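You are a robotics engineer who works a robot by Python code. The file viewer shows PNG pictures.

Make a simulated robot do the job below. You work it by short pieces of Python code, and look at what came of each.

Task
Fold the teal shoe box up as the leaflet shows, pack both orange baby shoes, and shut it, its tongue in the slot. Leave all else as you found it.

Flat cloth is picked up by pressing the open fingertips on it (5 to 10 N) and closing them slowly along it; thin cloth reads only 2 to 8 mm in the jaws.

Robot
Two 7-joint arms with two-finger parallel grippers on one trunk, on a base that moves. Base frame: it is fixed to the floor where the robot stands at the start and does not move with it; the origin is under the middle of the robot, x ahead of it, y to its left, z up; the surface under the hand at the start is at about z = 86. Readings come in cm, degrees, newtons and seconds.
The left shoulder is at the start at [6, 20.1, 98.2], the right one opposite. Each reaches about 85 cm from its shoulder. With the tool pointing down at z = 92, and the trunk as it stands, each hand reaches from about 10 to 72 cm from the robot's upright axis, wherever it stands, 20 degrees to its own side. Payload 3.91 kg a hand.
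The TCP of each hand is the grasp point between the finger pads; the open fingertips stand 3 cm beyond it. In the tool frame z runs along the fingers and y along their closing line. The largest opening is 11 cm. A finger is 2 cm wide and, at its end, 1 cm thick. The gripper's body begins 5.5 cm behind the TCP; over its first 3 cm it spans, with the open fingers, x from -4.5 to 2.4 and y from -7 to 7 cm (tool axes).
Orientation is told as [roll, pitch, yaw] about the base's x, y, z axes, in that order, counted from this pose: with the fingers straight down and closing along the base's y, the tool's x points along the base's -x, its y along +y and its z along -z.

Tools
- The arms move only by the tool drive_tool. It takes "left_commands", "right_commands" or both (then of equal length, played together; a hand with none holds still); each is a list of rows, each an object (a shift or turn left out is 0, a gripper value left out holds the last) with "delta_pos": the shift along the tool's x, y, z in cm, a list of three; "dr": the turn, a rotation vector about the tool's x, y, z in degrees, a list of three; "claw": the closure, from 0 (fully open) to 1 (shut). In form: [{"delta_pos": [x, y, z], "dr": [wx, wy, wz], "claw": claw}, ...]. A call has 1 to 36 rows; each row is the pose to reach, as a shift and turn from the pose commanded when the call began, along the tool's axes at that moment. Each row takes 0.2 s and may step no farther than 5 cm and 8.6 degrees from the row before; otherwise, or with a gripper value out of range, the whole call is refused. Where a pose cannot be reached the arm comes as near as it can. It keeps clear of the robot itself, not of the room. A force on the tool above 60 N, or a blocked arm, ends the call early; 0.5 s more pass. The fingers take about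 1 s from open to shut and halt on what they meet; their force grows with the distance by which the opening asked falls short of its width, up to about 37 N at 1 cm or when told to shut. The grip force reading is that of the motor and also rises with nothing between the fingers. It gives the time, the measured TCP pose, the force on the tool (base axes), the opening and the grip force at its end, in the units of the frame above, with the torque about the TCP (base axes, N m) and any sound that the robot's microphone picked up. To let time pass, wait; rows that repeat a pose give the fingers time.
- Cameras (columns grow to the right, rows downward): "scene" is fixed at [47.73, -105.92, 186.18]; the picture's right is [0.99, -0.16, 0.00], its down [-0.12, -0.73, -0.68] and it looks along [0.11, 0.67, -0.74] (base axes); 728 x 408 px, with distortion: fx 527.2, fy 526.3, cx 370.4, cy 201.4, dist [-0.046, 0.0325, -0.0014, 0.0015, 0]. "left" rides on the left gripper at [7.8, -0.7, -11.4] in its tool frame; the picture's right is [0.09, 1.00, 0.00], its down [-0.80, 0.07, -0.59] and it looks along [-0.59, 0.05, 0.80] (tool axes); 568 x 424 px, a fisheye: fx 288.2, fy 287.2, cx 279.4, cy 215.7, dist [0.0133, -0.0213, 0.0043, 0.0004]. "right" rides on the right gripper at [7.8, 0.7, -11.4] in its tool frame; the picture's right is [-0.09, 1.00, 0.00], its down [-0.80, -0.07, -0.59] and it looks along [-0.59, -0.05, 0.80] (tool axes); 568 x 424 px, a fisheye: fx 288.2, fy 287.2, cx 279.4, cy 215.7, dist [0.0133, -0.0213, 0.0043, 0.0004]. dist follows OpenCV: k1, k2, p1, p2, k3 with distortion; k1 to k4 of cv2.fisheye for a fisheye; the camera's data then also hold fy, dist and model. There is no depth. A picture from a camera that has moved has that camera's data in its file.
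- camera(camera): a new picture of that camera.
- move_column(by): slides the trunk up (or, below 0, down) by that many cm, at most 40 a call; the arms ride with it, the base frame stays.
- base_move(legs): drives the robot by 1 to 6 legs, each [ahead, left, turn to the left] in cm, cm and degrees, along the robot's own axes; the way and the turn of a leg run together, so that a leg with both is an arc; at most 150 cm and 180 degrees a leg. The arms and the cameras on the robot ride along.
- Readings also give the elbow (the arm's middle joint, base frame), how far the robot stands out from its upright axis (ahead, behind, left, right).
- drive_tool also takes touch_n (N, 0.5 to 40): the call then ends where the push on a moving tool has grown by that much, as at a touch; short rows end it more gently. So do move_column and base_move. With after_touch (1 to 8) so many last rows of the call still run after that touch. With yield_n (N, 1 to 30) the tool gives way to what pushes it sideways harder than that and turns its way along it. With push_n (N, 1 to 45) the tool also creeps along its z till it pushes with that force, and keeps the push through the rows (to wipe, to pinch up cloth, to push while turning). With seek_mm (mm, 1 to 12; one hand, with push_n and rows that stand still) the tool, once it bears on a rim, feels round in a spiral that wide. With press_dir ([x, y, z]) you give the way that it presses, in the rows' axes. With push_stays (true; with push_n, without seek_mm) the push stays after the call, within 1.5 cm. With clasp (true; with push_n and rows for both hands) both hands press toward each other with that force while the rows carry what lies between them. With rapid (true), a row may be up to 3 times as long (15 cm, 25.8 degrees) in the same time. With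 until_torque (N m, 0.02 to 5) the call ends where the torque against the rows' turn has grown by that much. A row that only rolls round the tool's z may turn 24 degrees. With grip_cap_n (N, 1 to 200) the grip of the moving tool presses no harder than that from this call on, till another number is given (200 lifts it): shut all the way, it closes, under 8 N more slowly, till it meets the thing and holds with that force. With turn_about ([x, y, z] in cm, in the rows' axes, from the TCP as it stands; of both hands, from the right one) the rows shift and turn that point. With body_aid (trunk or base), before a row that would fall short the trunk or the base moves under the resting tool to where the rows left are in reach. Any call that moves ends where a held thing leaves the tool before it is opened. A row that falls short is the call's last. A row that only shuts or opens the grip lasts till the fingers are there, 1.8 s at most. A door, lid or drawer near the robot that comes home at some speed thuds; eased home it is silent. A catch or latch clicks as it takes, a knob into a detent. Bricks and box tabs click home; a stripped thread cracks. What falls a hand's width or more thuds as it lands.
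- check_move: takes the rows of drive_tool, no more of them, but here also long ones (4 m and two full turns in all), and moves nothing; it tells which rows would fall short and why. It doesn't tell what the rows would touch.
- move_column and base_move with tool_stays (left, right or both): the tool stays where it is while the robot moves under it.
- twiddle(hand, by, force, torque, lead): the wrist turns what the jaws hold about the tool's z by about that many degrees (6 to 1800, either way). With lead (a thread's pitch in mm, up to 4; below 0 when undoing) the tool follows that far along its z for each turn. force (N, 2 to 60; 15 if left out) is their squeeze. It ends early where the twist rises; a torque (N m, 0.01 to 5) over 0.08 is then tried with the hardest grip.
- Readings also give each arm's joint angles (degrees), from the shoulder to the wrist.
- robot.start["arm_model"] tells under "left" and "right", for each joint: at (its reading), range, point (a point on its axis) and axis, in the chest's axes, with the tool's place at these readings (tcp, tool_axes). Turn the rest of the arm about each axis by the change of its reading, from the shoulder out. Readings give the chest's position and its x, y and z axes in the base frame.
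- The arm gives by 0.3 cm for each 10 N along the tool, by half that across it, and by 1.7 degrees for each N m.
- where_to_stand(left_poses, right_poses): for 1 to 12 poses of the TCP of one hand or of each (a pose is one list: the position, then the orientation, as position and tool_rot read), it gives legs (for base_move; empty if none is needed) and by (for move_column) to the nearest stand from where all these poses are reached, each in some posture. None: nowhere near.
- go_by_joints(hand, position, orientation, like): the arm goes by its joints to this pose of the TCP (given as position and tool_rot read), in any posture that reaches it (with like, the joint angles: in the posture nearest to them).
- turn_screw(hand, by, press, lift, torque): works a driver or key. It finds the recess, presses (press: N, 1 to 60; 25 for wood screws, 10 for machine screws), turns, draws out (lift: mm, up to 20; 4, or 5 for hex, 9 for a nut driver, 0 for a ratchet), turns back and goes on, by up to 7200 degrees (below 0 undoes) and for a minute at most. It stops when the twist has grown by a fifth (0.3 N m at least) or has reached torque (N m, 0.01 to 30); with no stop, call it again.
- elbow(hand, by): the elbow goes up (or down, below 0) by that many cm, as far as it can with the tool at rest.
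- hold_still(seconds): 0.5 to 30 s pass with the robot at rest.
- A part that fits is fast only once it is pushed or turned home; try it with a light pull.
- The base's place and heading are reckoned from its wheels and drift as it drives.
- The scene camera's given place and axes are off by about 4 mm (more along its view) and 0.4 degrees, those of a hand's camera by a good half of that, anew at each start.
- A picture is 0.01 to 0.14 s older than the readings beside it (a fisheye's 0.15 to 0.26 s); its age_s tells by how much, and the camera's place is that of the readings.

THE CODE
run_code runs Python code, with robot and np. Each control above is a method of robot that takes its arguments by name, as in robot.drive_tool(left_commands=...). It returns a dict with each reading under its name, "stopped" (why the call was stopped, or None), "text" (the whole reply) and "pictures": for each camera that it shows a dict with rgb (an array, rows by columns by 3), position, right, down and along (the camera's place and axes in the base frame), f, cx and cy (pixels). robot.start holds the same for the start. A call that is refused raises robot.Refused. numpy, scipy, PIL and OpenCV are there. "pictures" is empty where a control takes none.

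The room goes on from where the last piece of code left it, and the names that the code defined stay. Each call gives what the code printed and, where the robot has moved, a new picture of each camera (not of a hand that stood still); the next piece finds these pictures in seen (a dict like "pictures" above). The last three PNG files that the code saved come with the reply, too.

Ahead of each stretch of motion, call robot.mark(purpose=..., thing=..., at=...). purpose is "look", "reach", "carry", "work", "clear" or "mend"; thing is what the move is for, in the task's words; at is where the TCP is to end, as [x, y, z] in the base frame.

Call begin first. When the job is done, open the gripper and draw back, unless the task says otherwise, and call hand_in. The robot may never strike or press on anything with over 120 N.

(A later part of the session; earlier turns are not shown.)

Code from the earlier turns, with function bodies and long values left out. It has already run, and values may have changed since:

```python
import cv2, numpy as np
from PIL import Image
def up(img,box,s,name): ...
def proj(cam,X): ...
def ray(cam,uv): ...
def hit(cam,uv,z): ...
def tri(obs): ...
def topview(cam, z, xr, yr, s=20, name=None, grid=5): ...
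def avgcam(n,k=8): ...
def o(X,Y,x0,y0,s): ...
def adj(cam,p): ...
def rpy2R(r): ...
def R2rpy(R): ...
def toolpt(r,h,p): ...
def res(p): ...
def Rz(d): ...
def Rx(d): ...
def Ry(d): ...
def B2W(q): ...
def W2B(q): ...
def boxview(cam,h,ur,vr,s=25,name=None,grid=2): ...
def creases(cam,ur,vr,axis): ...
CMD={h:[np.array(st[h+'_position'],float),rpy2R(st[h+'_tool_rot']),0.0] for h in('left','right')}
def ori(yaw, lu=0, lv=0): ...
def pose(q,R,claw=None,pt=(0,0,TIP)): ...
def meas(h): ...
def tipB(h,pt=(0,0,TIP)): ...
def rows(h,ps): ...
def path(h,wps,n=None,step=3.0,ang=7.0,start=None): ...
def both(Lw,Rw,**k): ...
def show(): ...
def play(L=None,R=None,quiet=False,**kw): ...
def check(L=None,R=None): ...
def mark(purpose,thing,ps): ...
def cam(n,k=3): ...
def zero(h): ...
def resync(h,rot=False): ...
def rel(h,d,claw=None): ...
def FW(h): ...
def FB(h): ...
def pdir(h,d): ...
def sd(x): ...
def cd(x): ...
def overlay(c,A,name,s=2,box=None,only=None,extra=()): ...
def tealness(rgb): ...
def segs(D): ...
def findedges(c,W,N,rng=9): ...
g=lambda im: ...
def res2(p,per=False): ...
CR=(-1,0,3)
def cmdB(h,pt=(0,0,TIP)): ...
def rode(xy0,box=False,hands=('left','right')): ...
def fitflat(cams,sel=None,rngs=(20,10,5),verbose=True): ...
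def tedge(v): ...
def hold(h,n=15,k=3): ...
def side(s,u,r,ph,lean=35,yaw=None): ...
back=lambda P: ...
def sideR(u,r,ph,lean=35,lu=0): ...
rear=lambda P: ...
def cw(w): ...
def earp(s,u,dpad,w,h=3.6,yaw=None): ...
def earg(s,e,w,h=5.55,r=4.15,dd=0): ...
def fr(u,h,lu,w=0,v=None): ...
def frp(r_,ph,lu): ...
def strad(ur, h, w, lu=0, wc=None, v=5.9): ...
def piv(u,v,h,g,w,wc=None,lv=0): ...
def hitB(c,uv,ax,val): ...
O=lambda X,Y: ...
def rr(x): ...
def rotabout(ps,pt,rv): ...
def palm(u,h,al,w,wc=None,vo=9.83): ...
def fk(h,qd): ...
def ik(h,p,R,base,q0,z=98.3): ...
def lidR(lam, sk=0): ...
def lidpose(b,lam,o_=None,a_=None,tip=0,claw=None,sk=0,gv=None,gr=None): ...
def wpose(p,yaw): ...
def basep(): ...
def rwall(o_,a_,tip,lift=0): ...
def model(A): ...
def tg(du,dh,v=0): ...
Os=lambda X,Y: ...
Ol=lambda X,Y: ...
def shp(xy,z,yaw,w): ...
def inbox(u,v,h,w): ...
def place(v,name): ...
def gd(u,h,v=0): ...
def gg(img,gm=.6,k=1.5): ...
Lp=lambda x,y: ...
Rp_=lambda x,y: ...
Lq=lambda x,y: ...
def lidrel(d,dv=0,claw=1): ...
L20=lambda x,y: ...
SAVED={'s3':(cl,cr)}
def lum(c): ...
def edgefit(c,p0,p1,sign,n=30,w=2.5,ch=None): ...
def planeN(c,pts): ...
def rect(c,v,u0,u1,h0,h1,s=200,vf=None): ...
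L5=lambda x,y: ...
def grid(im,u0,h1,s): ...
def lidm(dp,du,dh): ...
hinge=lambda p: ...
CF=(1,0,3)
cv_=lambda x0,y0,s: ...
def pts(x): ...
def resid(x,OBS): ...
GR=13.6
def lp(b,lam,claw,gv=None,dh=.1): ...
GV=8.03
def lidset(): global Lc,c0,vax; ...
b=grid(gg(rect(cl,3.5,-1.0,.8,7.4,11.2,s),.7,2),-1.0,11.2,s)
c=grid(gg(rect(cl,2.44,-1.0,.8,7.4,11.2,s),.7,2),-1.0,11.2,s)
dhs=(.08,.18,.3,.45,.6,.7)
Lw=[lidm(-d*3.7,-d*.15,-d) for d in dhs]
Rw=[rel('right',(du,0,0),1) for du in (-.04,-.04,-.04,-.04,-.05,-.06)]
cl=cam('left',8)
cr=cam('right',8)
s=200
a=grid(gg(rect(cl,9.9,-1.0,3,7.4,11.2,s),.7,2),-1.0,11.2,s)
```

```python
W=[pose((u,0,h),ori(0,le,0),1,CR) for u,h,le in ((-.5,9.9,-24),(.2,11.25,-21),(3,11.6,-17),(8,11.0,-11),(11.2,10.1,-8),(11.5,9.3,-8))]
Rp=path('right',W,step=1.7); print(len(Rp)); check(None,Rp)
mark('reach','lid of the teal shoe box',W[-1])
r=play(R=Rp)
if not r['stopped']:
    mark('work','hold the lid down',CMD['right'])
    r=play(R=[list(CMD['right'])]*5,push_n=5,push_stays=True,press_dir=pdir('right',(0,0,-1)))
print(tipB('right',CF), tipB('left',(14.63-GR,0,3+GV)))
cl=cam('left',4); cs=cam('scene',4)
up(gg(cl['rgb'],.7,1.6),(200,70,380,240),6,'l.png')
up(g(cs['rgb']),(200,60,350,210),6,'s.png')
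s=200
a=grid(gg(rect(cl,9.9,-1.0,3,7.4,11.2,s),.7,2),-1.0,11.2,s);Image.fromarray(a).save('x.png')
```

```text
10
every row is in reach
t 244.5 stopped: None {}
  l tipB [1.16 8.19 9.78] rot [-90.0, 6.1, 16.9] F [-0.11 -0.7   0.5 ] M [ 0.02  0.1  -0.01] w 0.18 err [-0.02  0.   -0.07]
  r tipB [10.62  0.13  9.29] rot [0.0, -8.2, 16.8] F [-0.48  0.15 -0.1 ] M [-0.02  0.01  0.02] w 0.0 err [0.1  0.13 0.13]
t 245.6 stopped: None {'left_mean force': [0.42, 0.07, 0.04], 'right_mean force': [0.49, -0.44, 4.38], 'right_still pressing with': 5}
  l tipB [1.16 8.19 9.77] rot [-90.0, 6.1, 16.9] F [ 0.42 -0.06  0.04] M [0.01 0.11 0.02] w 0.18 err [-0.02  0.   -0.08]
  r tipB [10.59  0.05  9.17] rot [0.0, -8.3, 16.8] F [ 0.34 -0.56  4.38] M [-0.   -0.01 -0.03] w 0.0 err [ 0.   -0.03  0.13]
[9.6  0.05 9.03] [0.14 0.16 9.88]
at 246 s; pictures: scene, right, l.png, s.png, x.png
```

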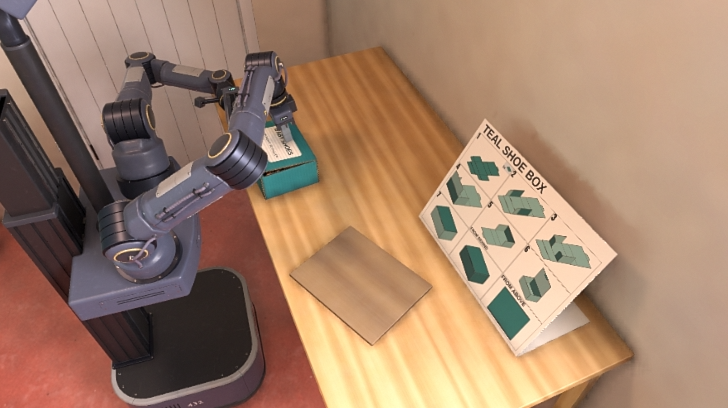

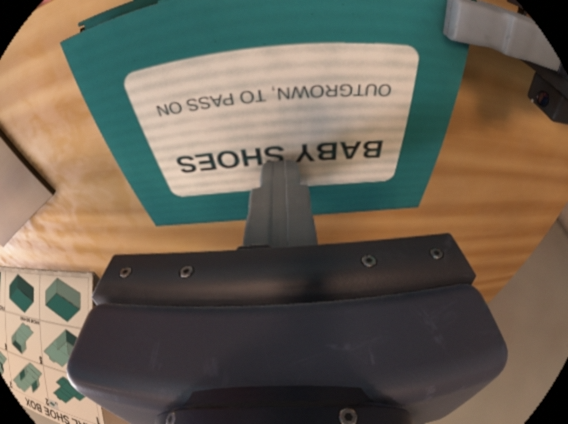

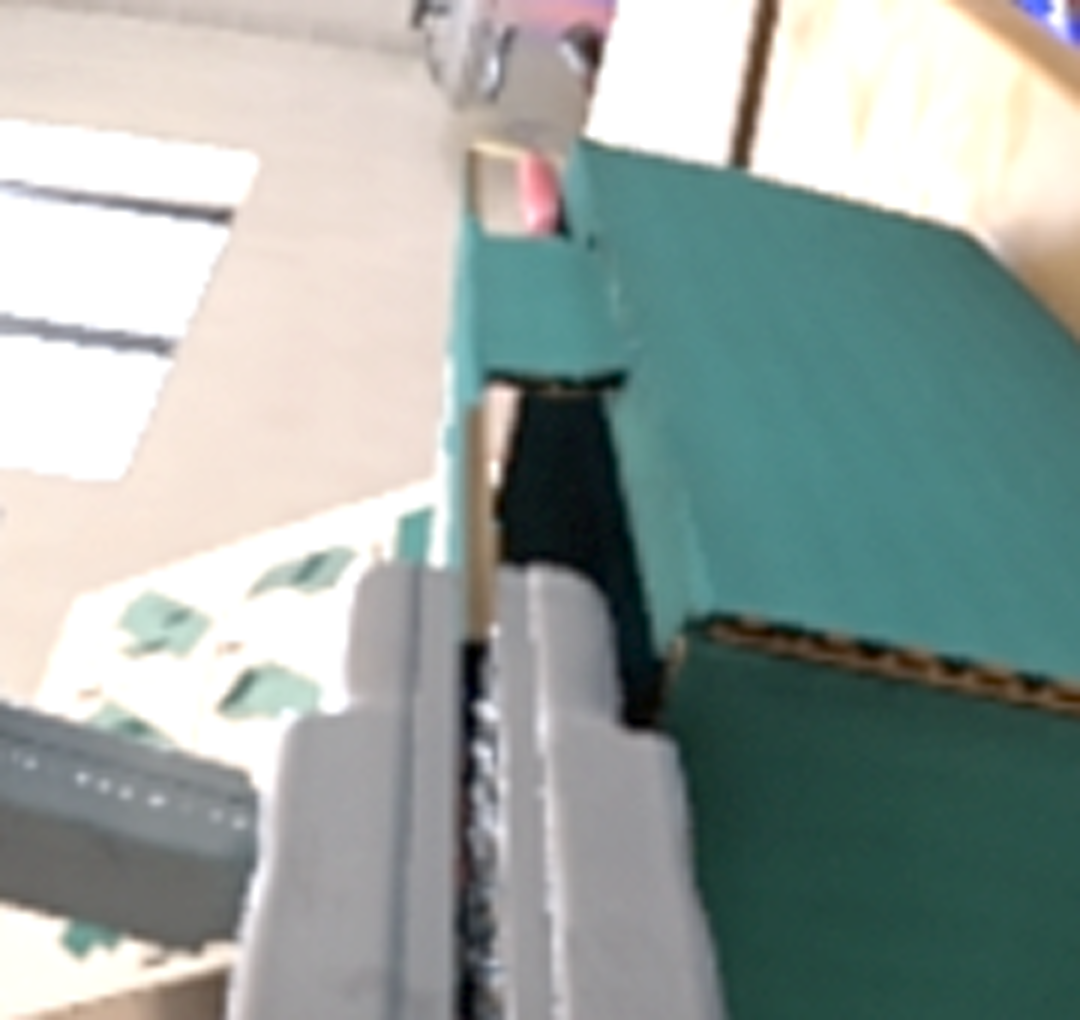

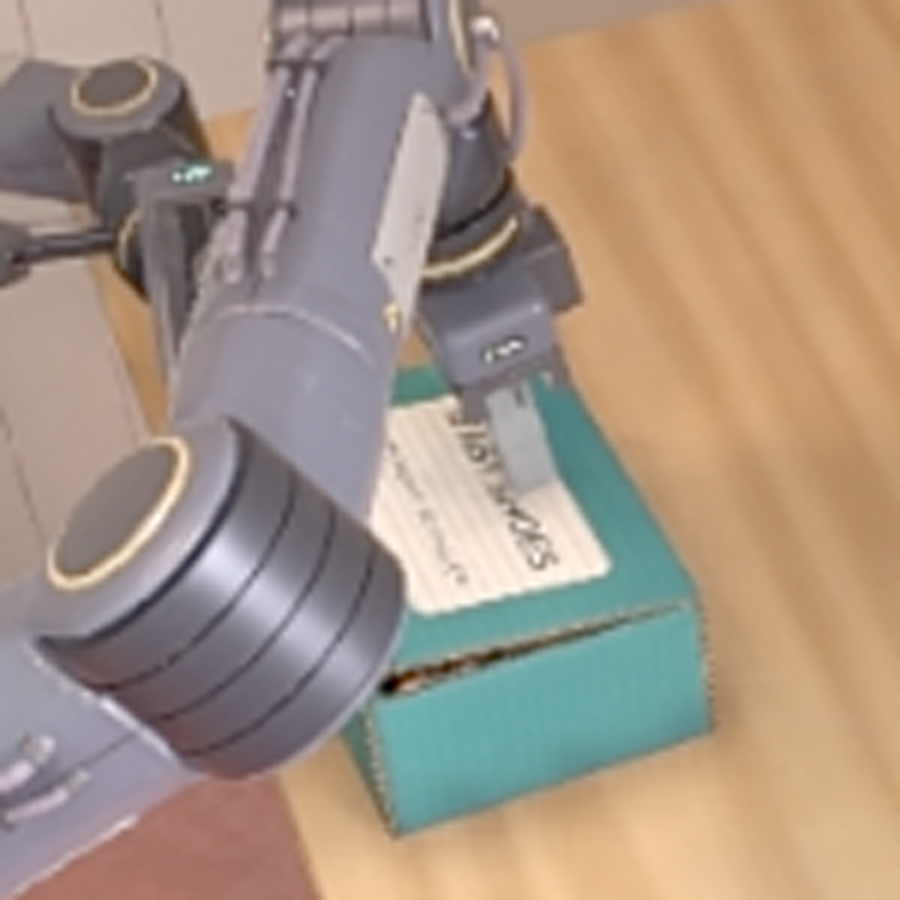

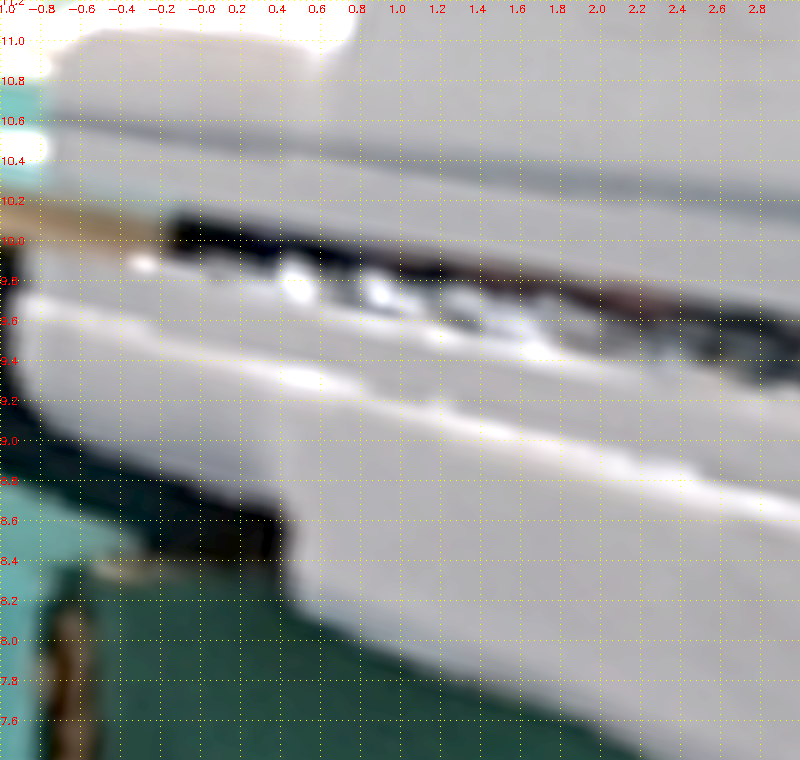

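```python
c=cw(.6)
Lw=[rel('left',d,c) for d in ((0,0,0),(0,.4,.06),(0,1.2,.06),(0,2.4,.06),(0,4.0,.06))]
mark('clear','lid of the teal shoe box',Lw[-1])
r=play(L=Lw)
print(tipB('right',CF))
cl=cam('left',4); cs=cam('scene',4); cr=cam('right',4)
up(gg(cl['rgb'],.7,1.6),(230,60,380,220),6,'l.png')
up(g(cs['rgb']),(230,100,350,210),8,'s.png')
```

```text
t 247.5 stopped: None {'right_still pressing with': 5}
  l tipB [ 1.09 12.2   9.87] rot [-90.0, 6.1, 16.9] F [-0.2   0.37 -0.5 ] M [-0.02  0.02 -0.04] w 0.57 err [-0.1   0.01 -0.04]
  r tipB [10.58  0.06  9.17] rot [0.1, -8.5, 16.9] F [-0.44 -1.44  6.1 ] M [-0.04 -0.01 -0.01] w 0.0 err [-0.01 -0.02  0.13]
[9.59 0.06 9.03]
at 248 s; pictures: scene, left, l.png, s.png
```

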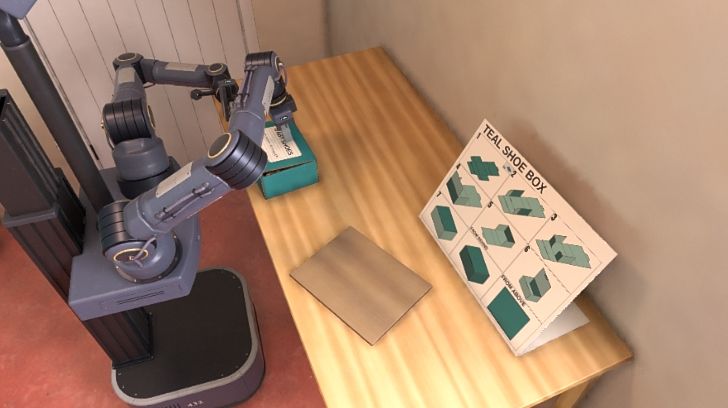

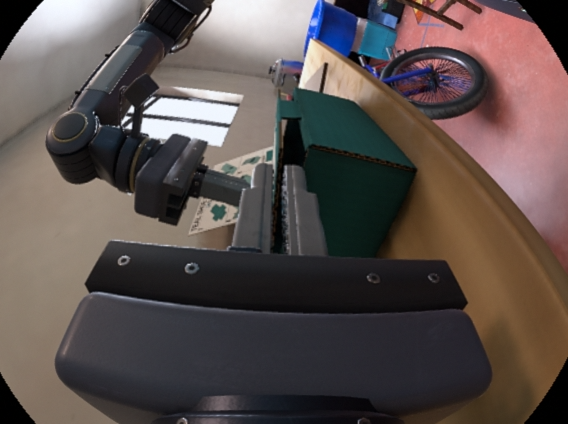

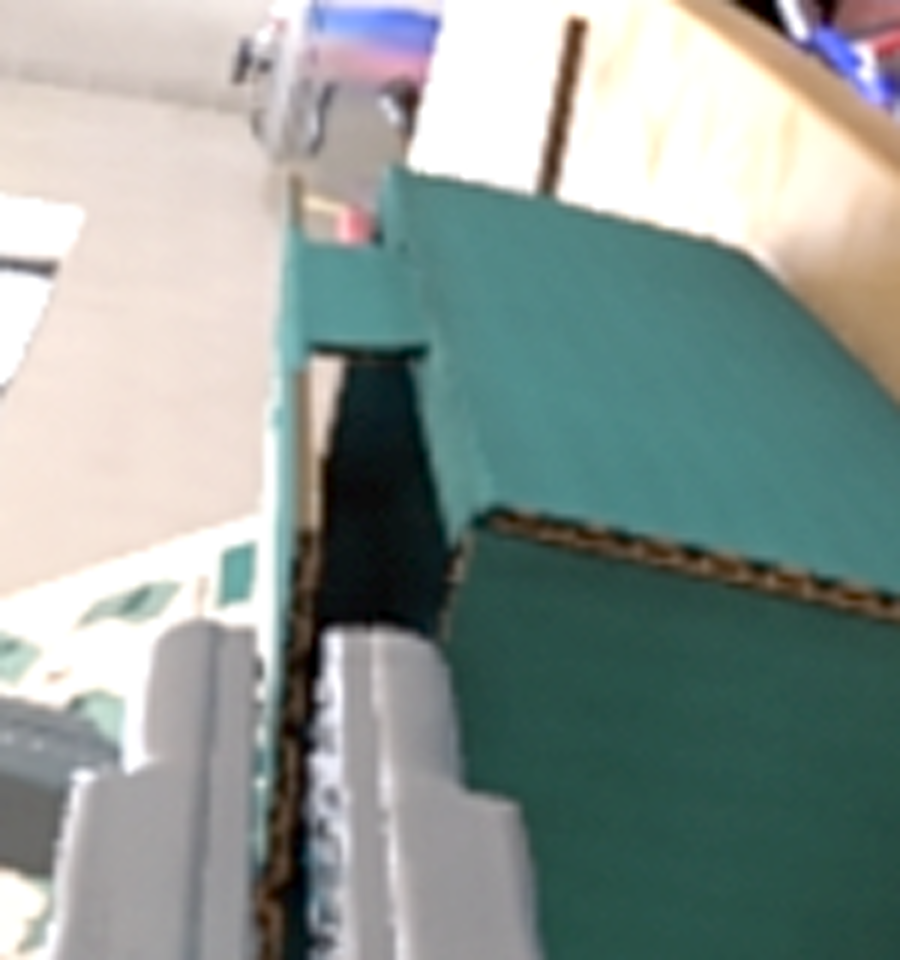

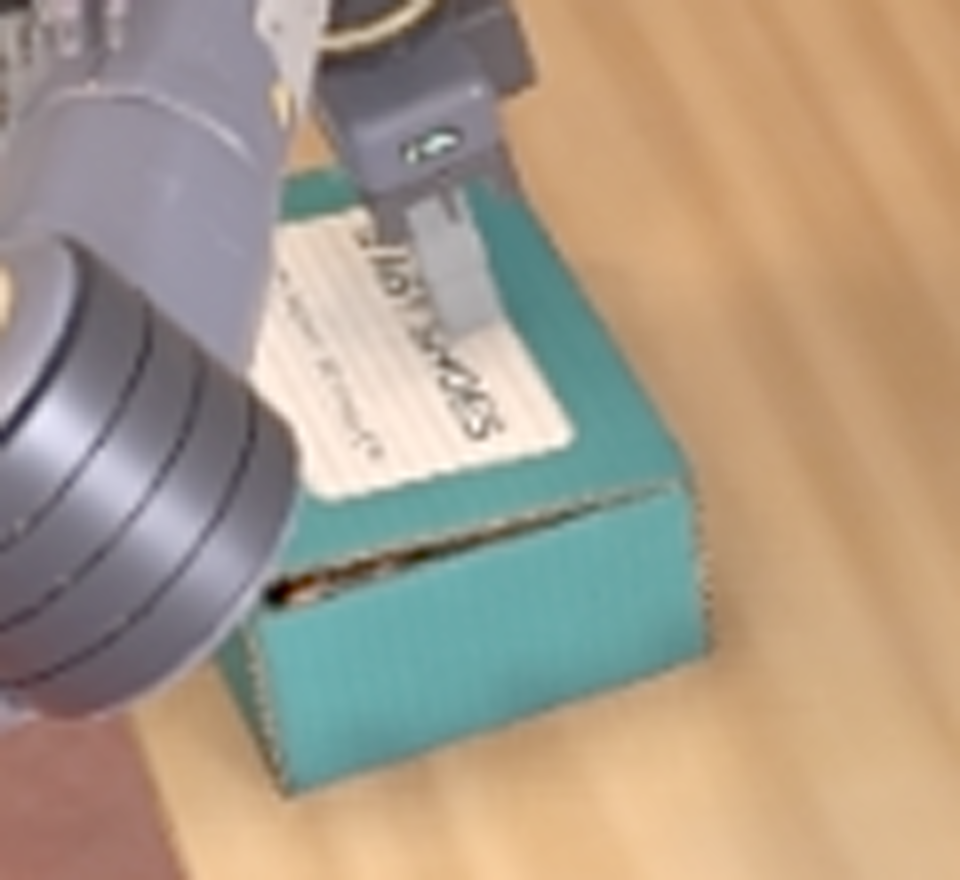

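```python
Rw=[rel('right',(-.02*min(i,6),0,0),1) for i in range(1,9)]
robot.mark(purpose='work',thing='press the lid shut, tongue in the slot',at=[float(x) for x in Rw[-1][0]-[0,0,.6]])
r=play(R=Rw,push_n=20,push_stays=True,press_dir=pdir('right',(0,0,-1)))
print(tipB('right',CF))
cl=cam('left',4); cs=cam('scene',4); cr=cam('right',4)
up(gg(cl['rgb'],.7,1.6),(230,60,380,220),6,'l.png')
up(g(cs['rgb']),(230,100,350,210),8,'s.png')
```

```text
t 249.3 stopped: None {'left_mean force': [-0.31, 0.14, -0.03], 'right_mean force': [0.82, -3.55, 20.62], 'right_still pressing with': 20, 'heard': 'click'}
  l tipB [ 1.14 12.2   9.83] rot [-90.0, 6.1, 16.9] F [-0.26  0.22 -0.03] M [ 0.01  0.02 -0.01] w 0.57 err [-0.05  0.   -0.08]
  r tipB [10.5   0.1   8.74] rot [0.1, -8.6, 16.9] F [-0.25 -3.64 20.62] M [-0.07  0.15  0.03] w 0.0 err [-0.04 -0.03  0.57]
[9.51 0.1  8.59]
at 249 s; pictures: scene, right, l.png, s.png
```

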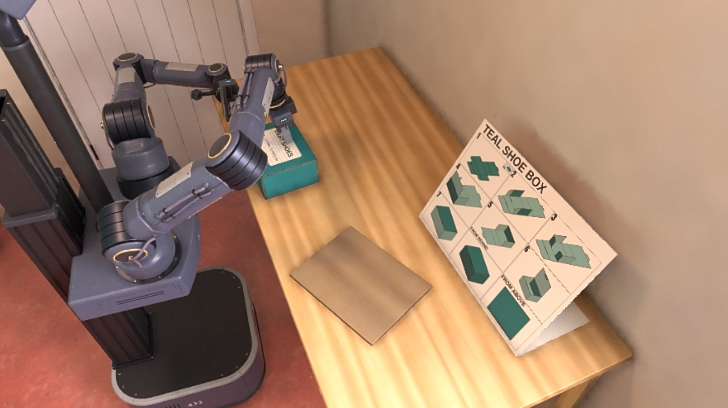

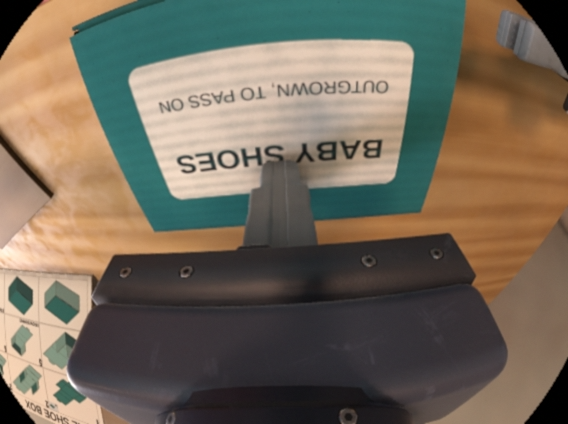

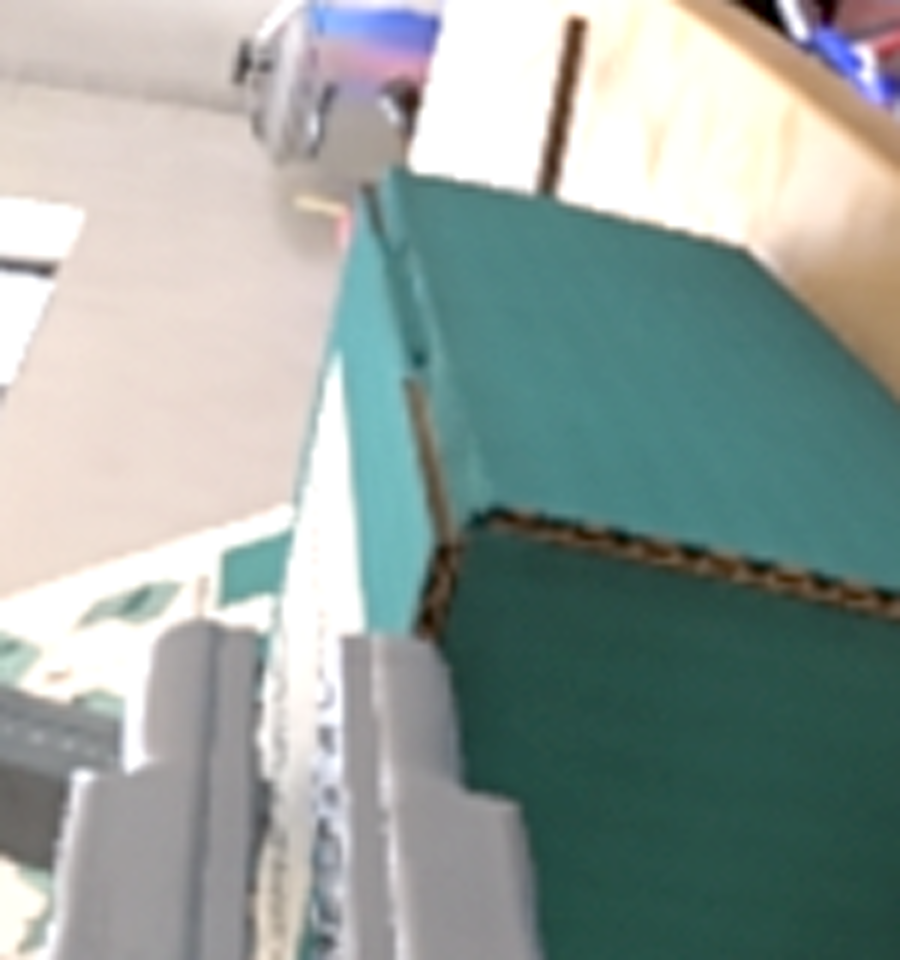

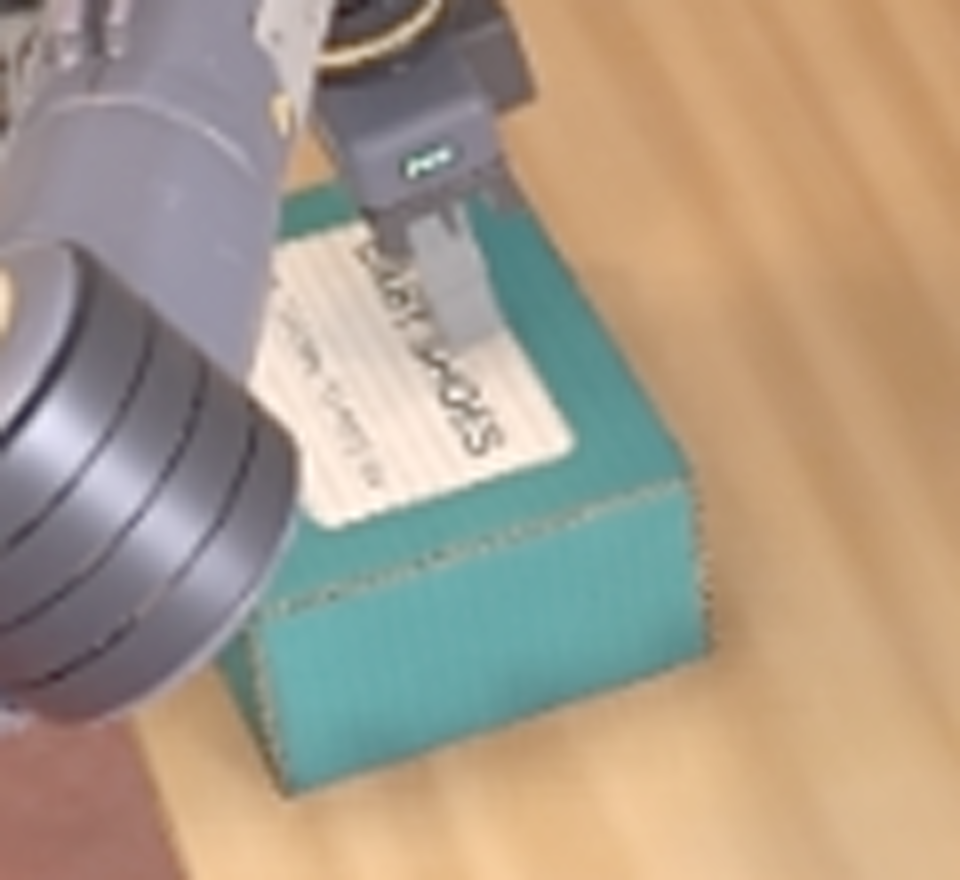

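```python
Rw=[rel('right',(0,-.03,.5),1),rel('right',(0,-.06,1.05),1)]
mark('clear','lid of the teal shoe box',Rw[-1])
r=play(R=Rw)
print(tipB('right',CF))
cl=cam('left',4); cs=cam('scene',4)
up(gg(cl['rgb'],.7,1.6),(230,60,380,220),6,'l.png')
up(g(cs['rgb']),(230,100,350,210),8,'s.png')
WR=[pose((9.5,-1.5,14),ori(0,-8,0),0),pose((2,-12,21),ori(0,-12,0),0),pose((-4,-19,22),ori(0,-15,0),0)]
WL=[rel('left',(-.3,3,2),0),rel('left',(-1,9,8),0)]
Lq_,Rq_=both(WL,WR); print(len(Lq_)); check(Lq_,Rq_)
```

```text
t 250.1 stopped: None {}
  l tipB [ 1.22 12.12  9.95] rot [-90.0, 6.1, 16.9] F [ 0.08 -0.44 -0.6 ] M [-0.04  0.   -0.04] w 0.57 err [ 0.03 -0.07  0.04]
  r tipB [10.29  0.06  8.77] rot [0.1, -8.4, 17.0] F [ 0.2  -0.37 -0.7 ] M [-0.02 -0.02  0.03] w 0.0 err [-0.24 -0.01 -0.45]
[9.3  0.06 8.63]
10
every row is in reach
at 250 s; pictures: scene, l.png, s.png
```

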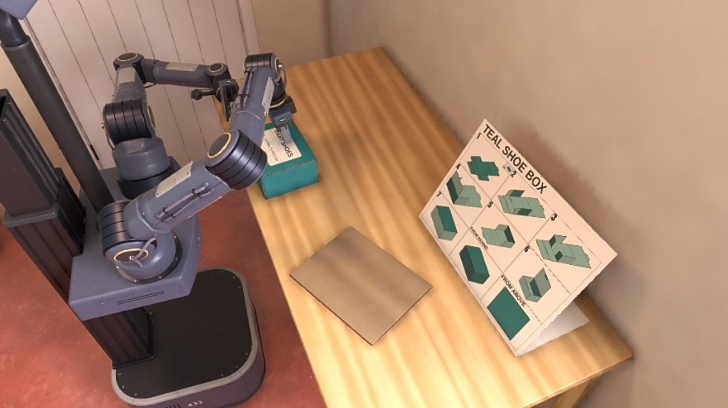

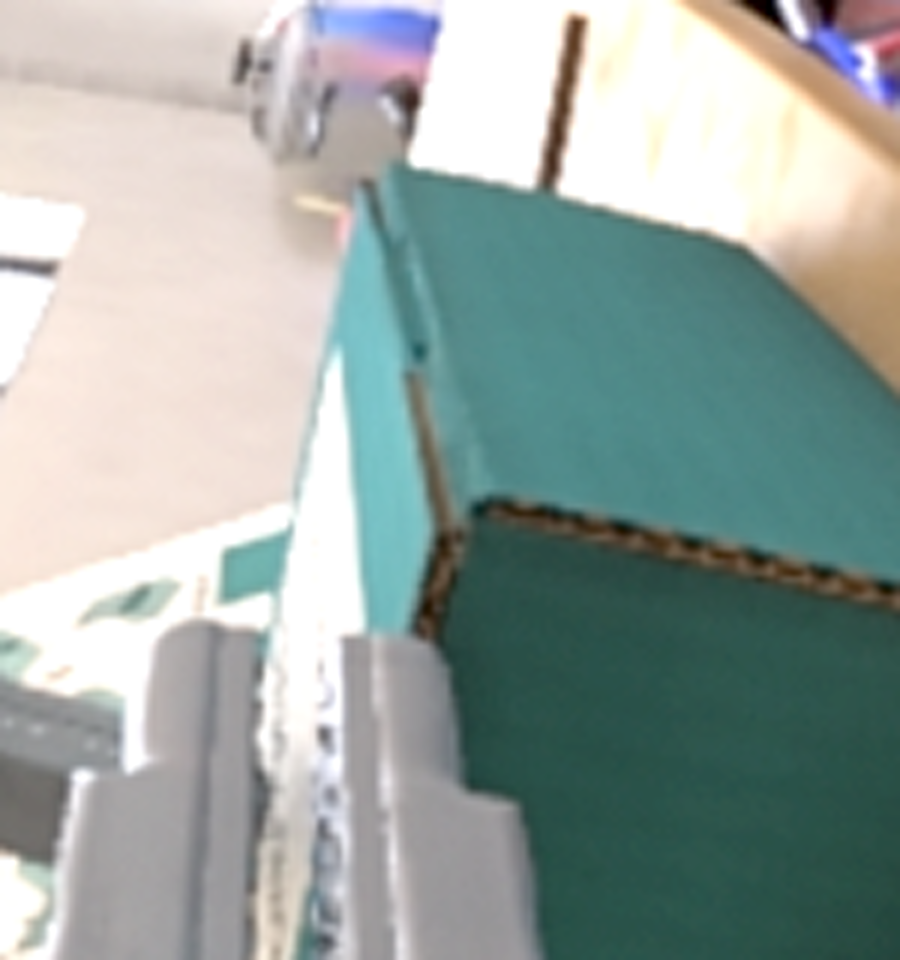

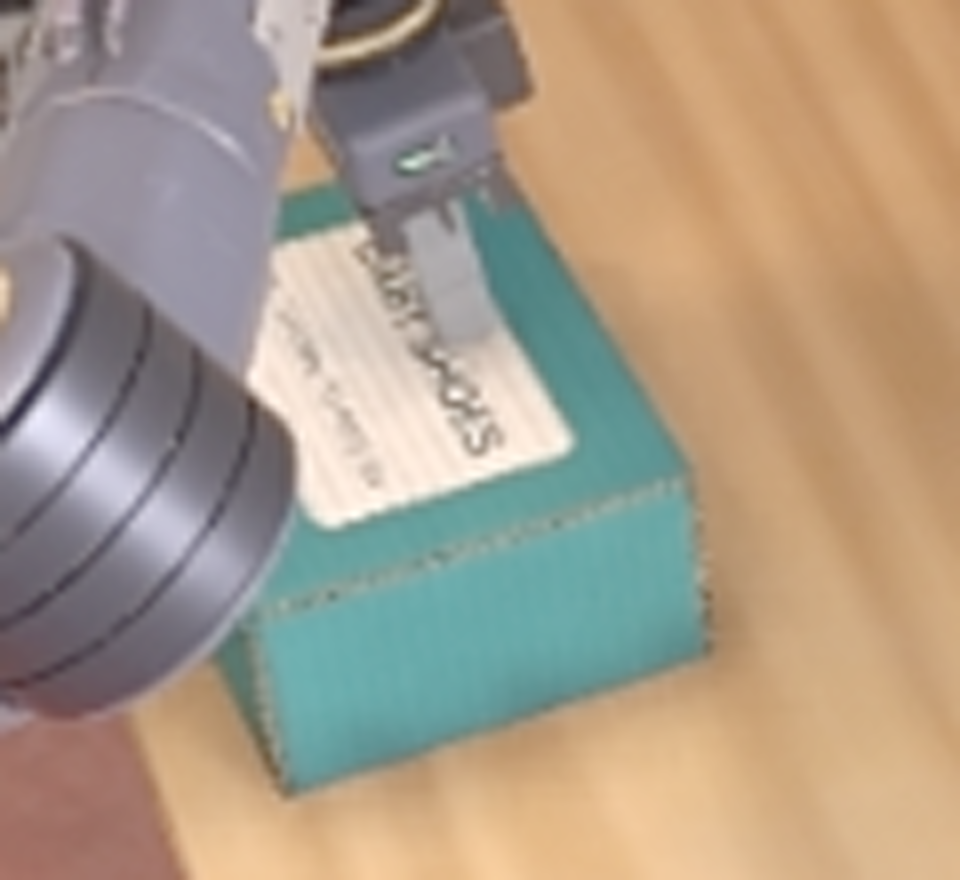

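```python
for h in('left','right'): CMD[h][:2]=meas(h)
WR=[pose((9.5,-.8,14),ori(0,-8,0),0),pose((2,-8,21),ori(0,-12,0),0),pose((-6,-14,22),ori(0,-18,0),0)]
WL=[rel('left',(-.3,3,2),0),rel('left',(-1,9,8),0)]
Lq_,Rq_=both(WL,WR); check(Lq_,Rq_)
Rq_[0][2]=1
mark('clear','teal shoe box',WR[-1])
r=play(L=Lq_,R=Rq_)
cl=cam('left',4); cs=cam('scene',4); cr=cam('right',4)
up(g(cs['rgb']),(220,90,350,210),8,'s.png')
s0=robot.start['pictures']['scene']['rgb']
Image.fromarray(np.vstack([s0,cs['rgb']])).resize((1092,1224)).save('cmp.png')
up(gg(cl['rgb'],.7,1.6),(270,40,480,260),5,'l.png')
```

```text
every row is in reach
t 253.3 stopped: None {}
  l tipB [ 0.28 21.13 17.71] rot [-90.0, 6.2, 17.1] F [-0.05  0.54  0.6 ] M [-0.05  0.01  0.01] w 10.99 err [ 0.05  0.02 -0.24]
  r tipB [ -6.04 -13.96  22.11] rot [-0.3, -17.8, 16.6] F [ 0.17 -0.47 -0.6 ] M [-0.04 -0.02 -0.01] w 10.94 err [-0.03  0.06  0.12]
at 253 s; pictures: scene, right, left, s.png, cmp.png, l.png
```

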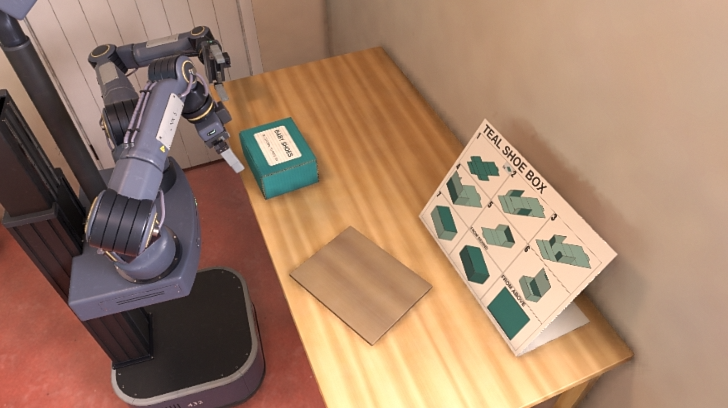

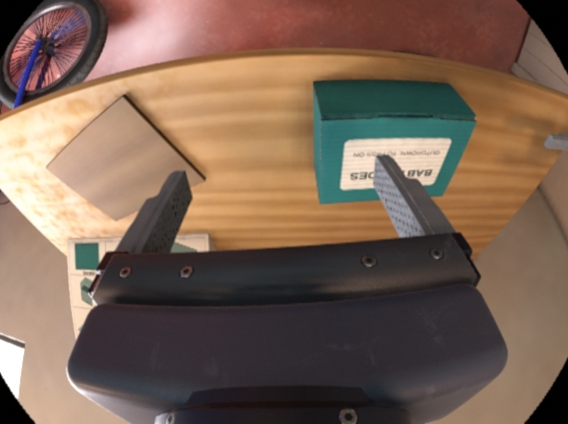

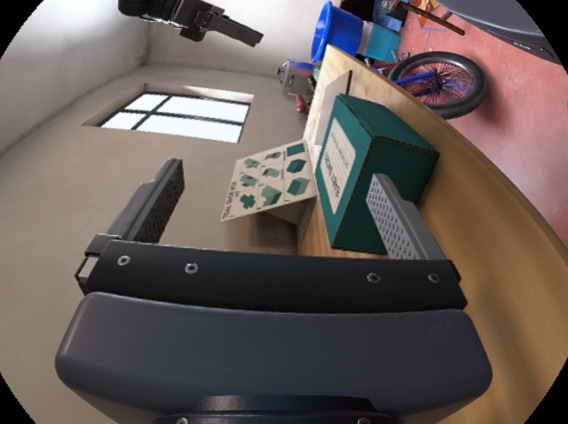

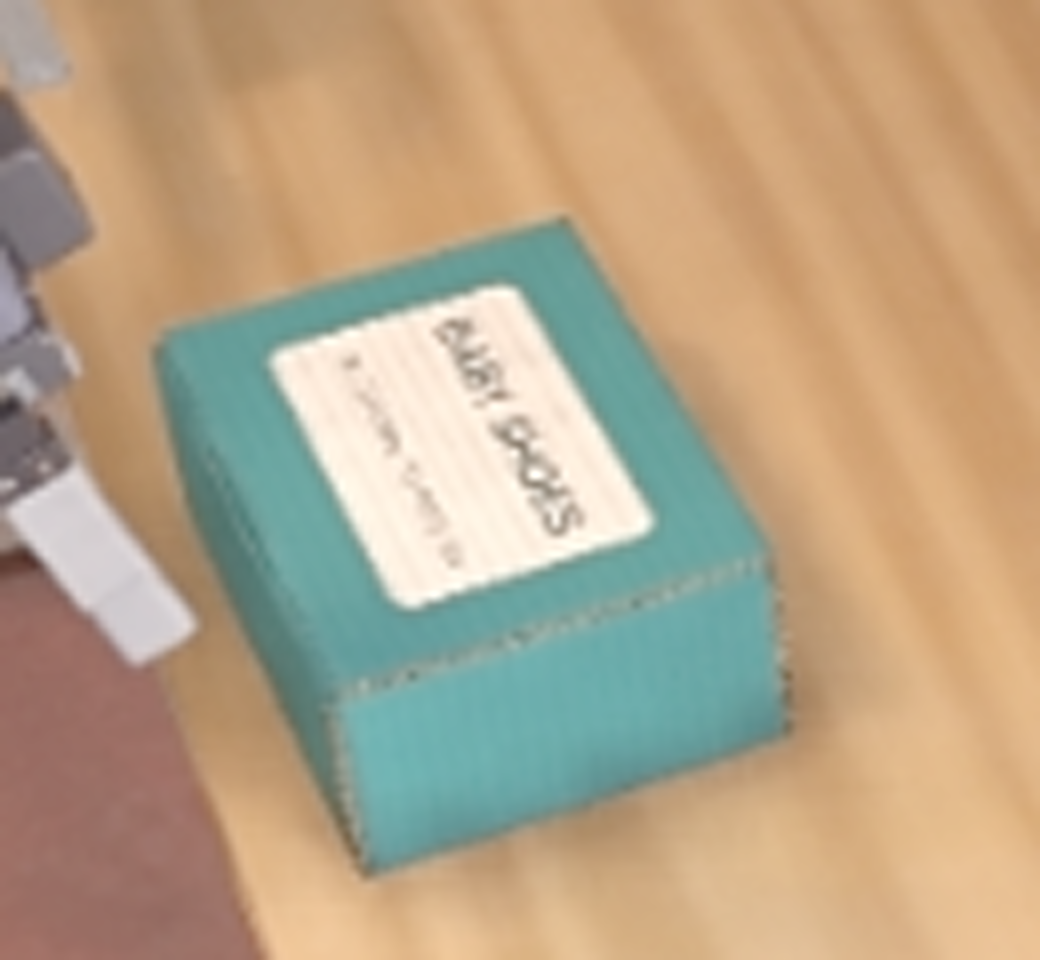

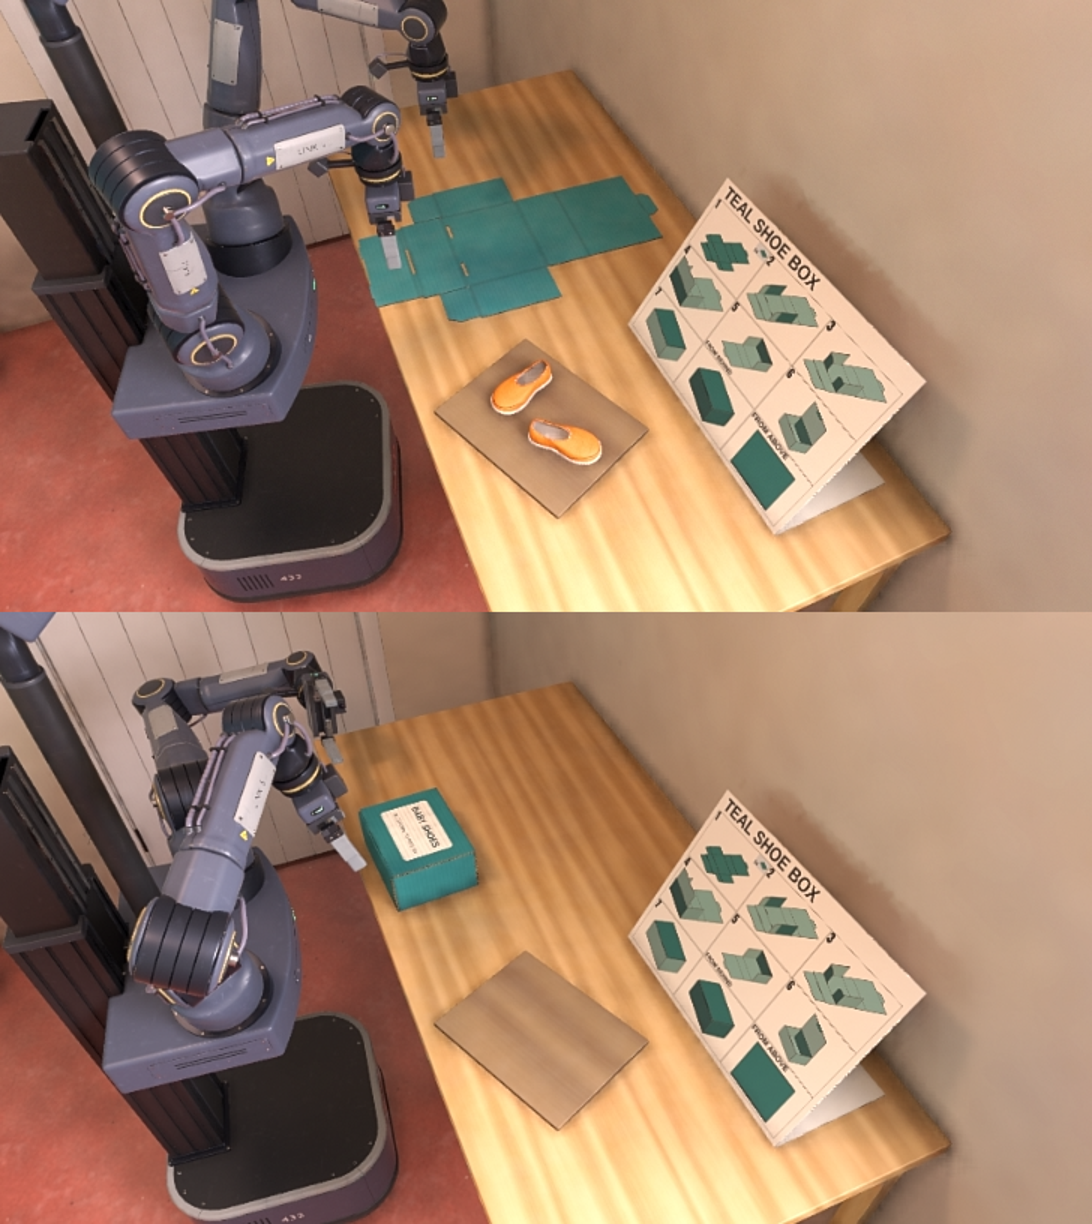

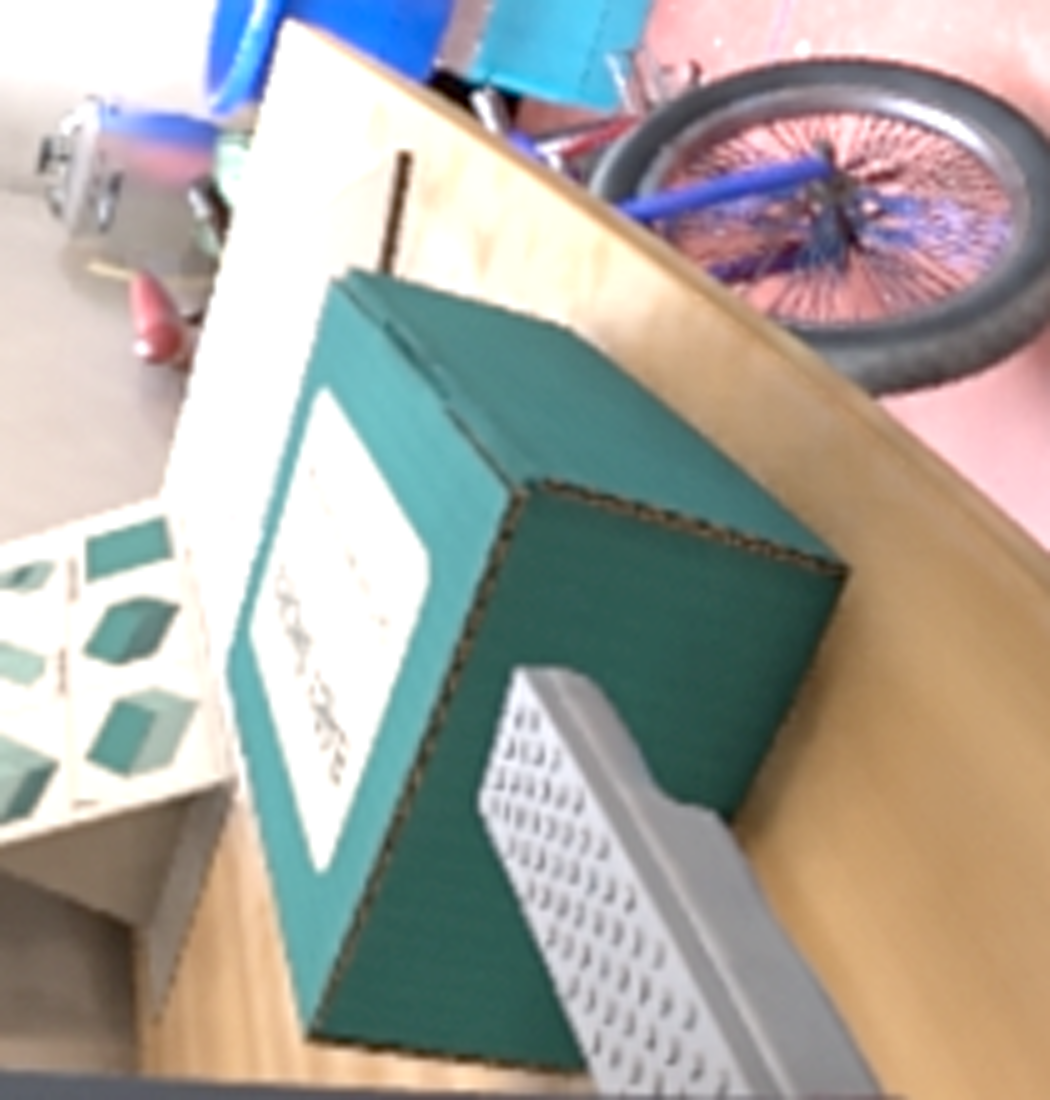

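Request:
hand_in()

```text
Handed in.
```

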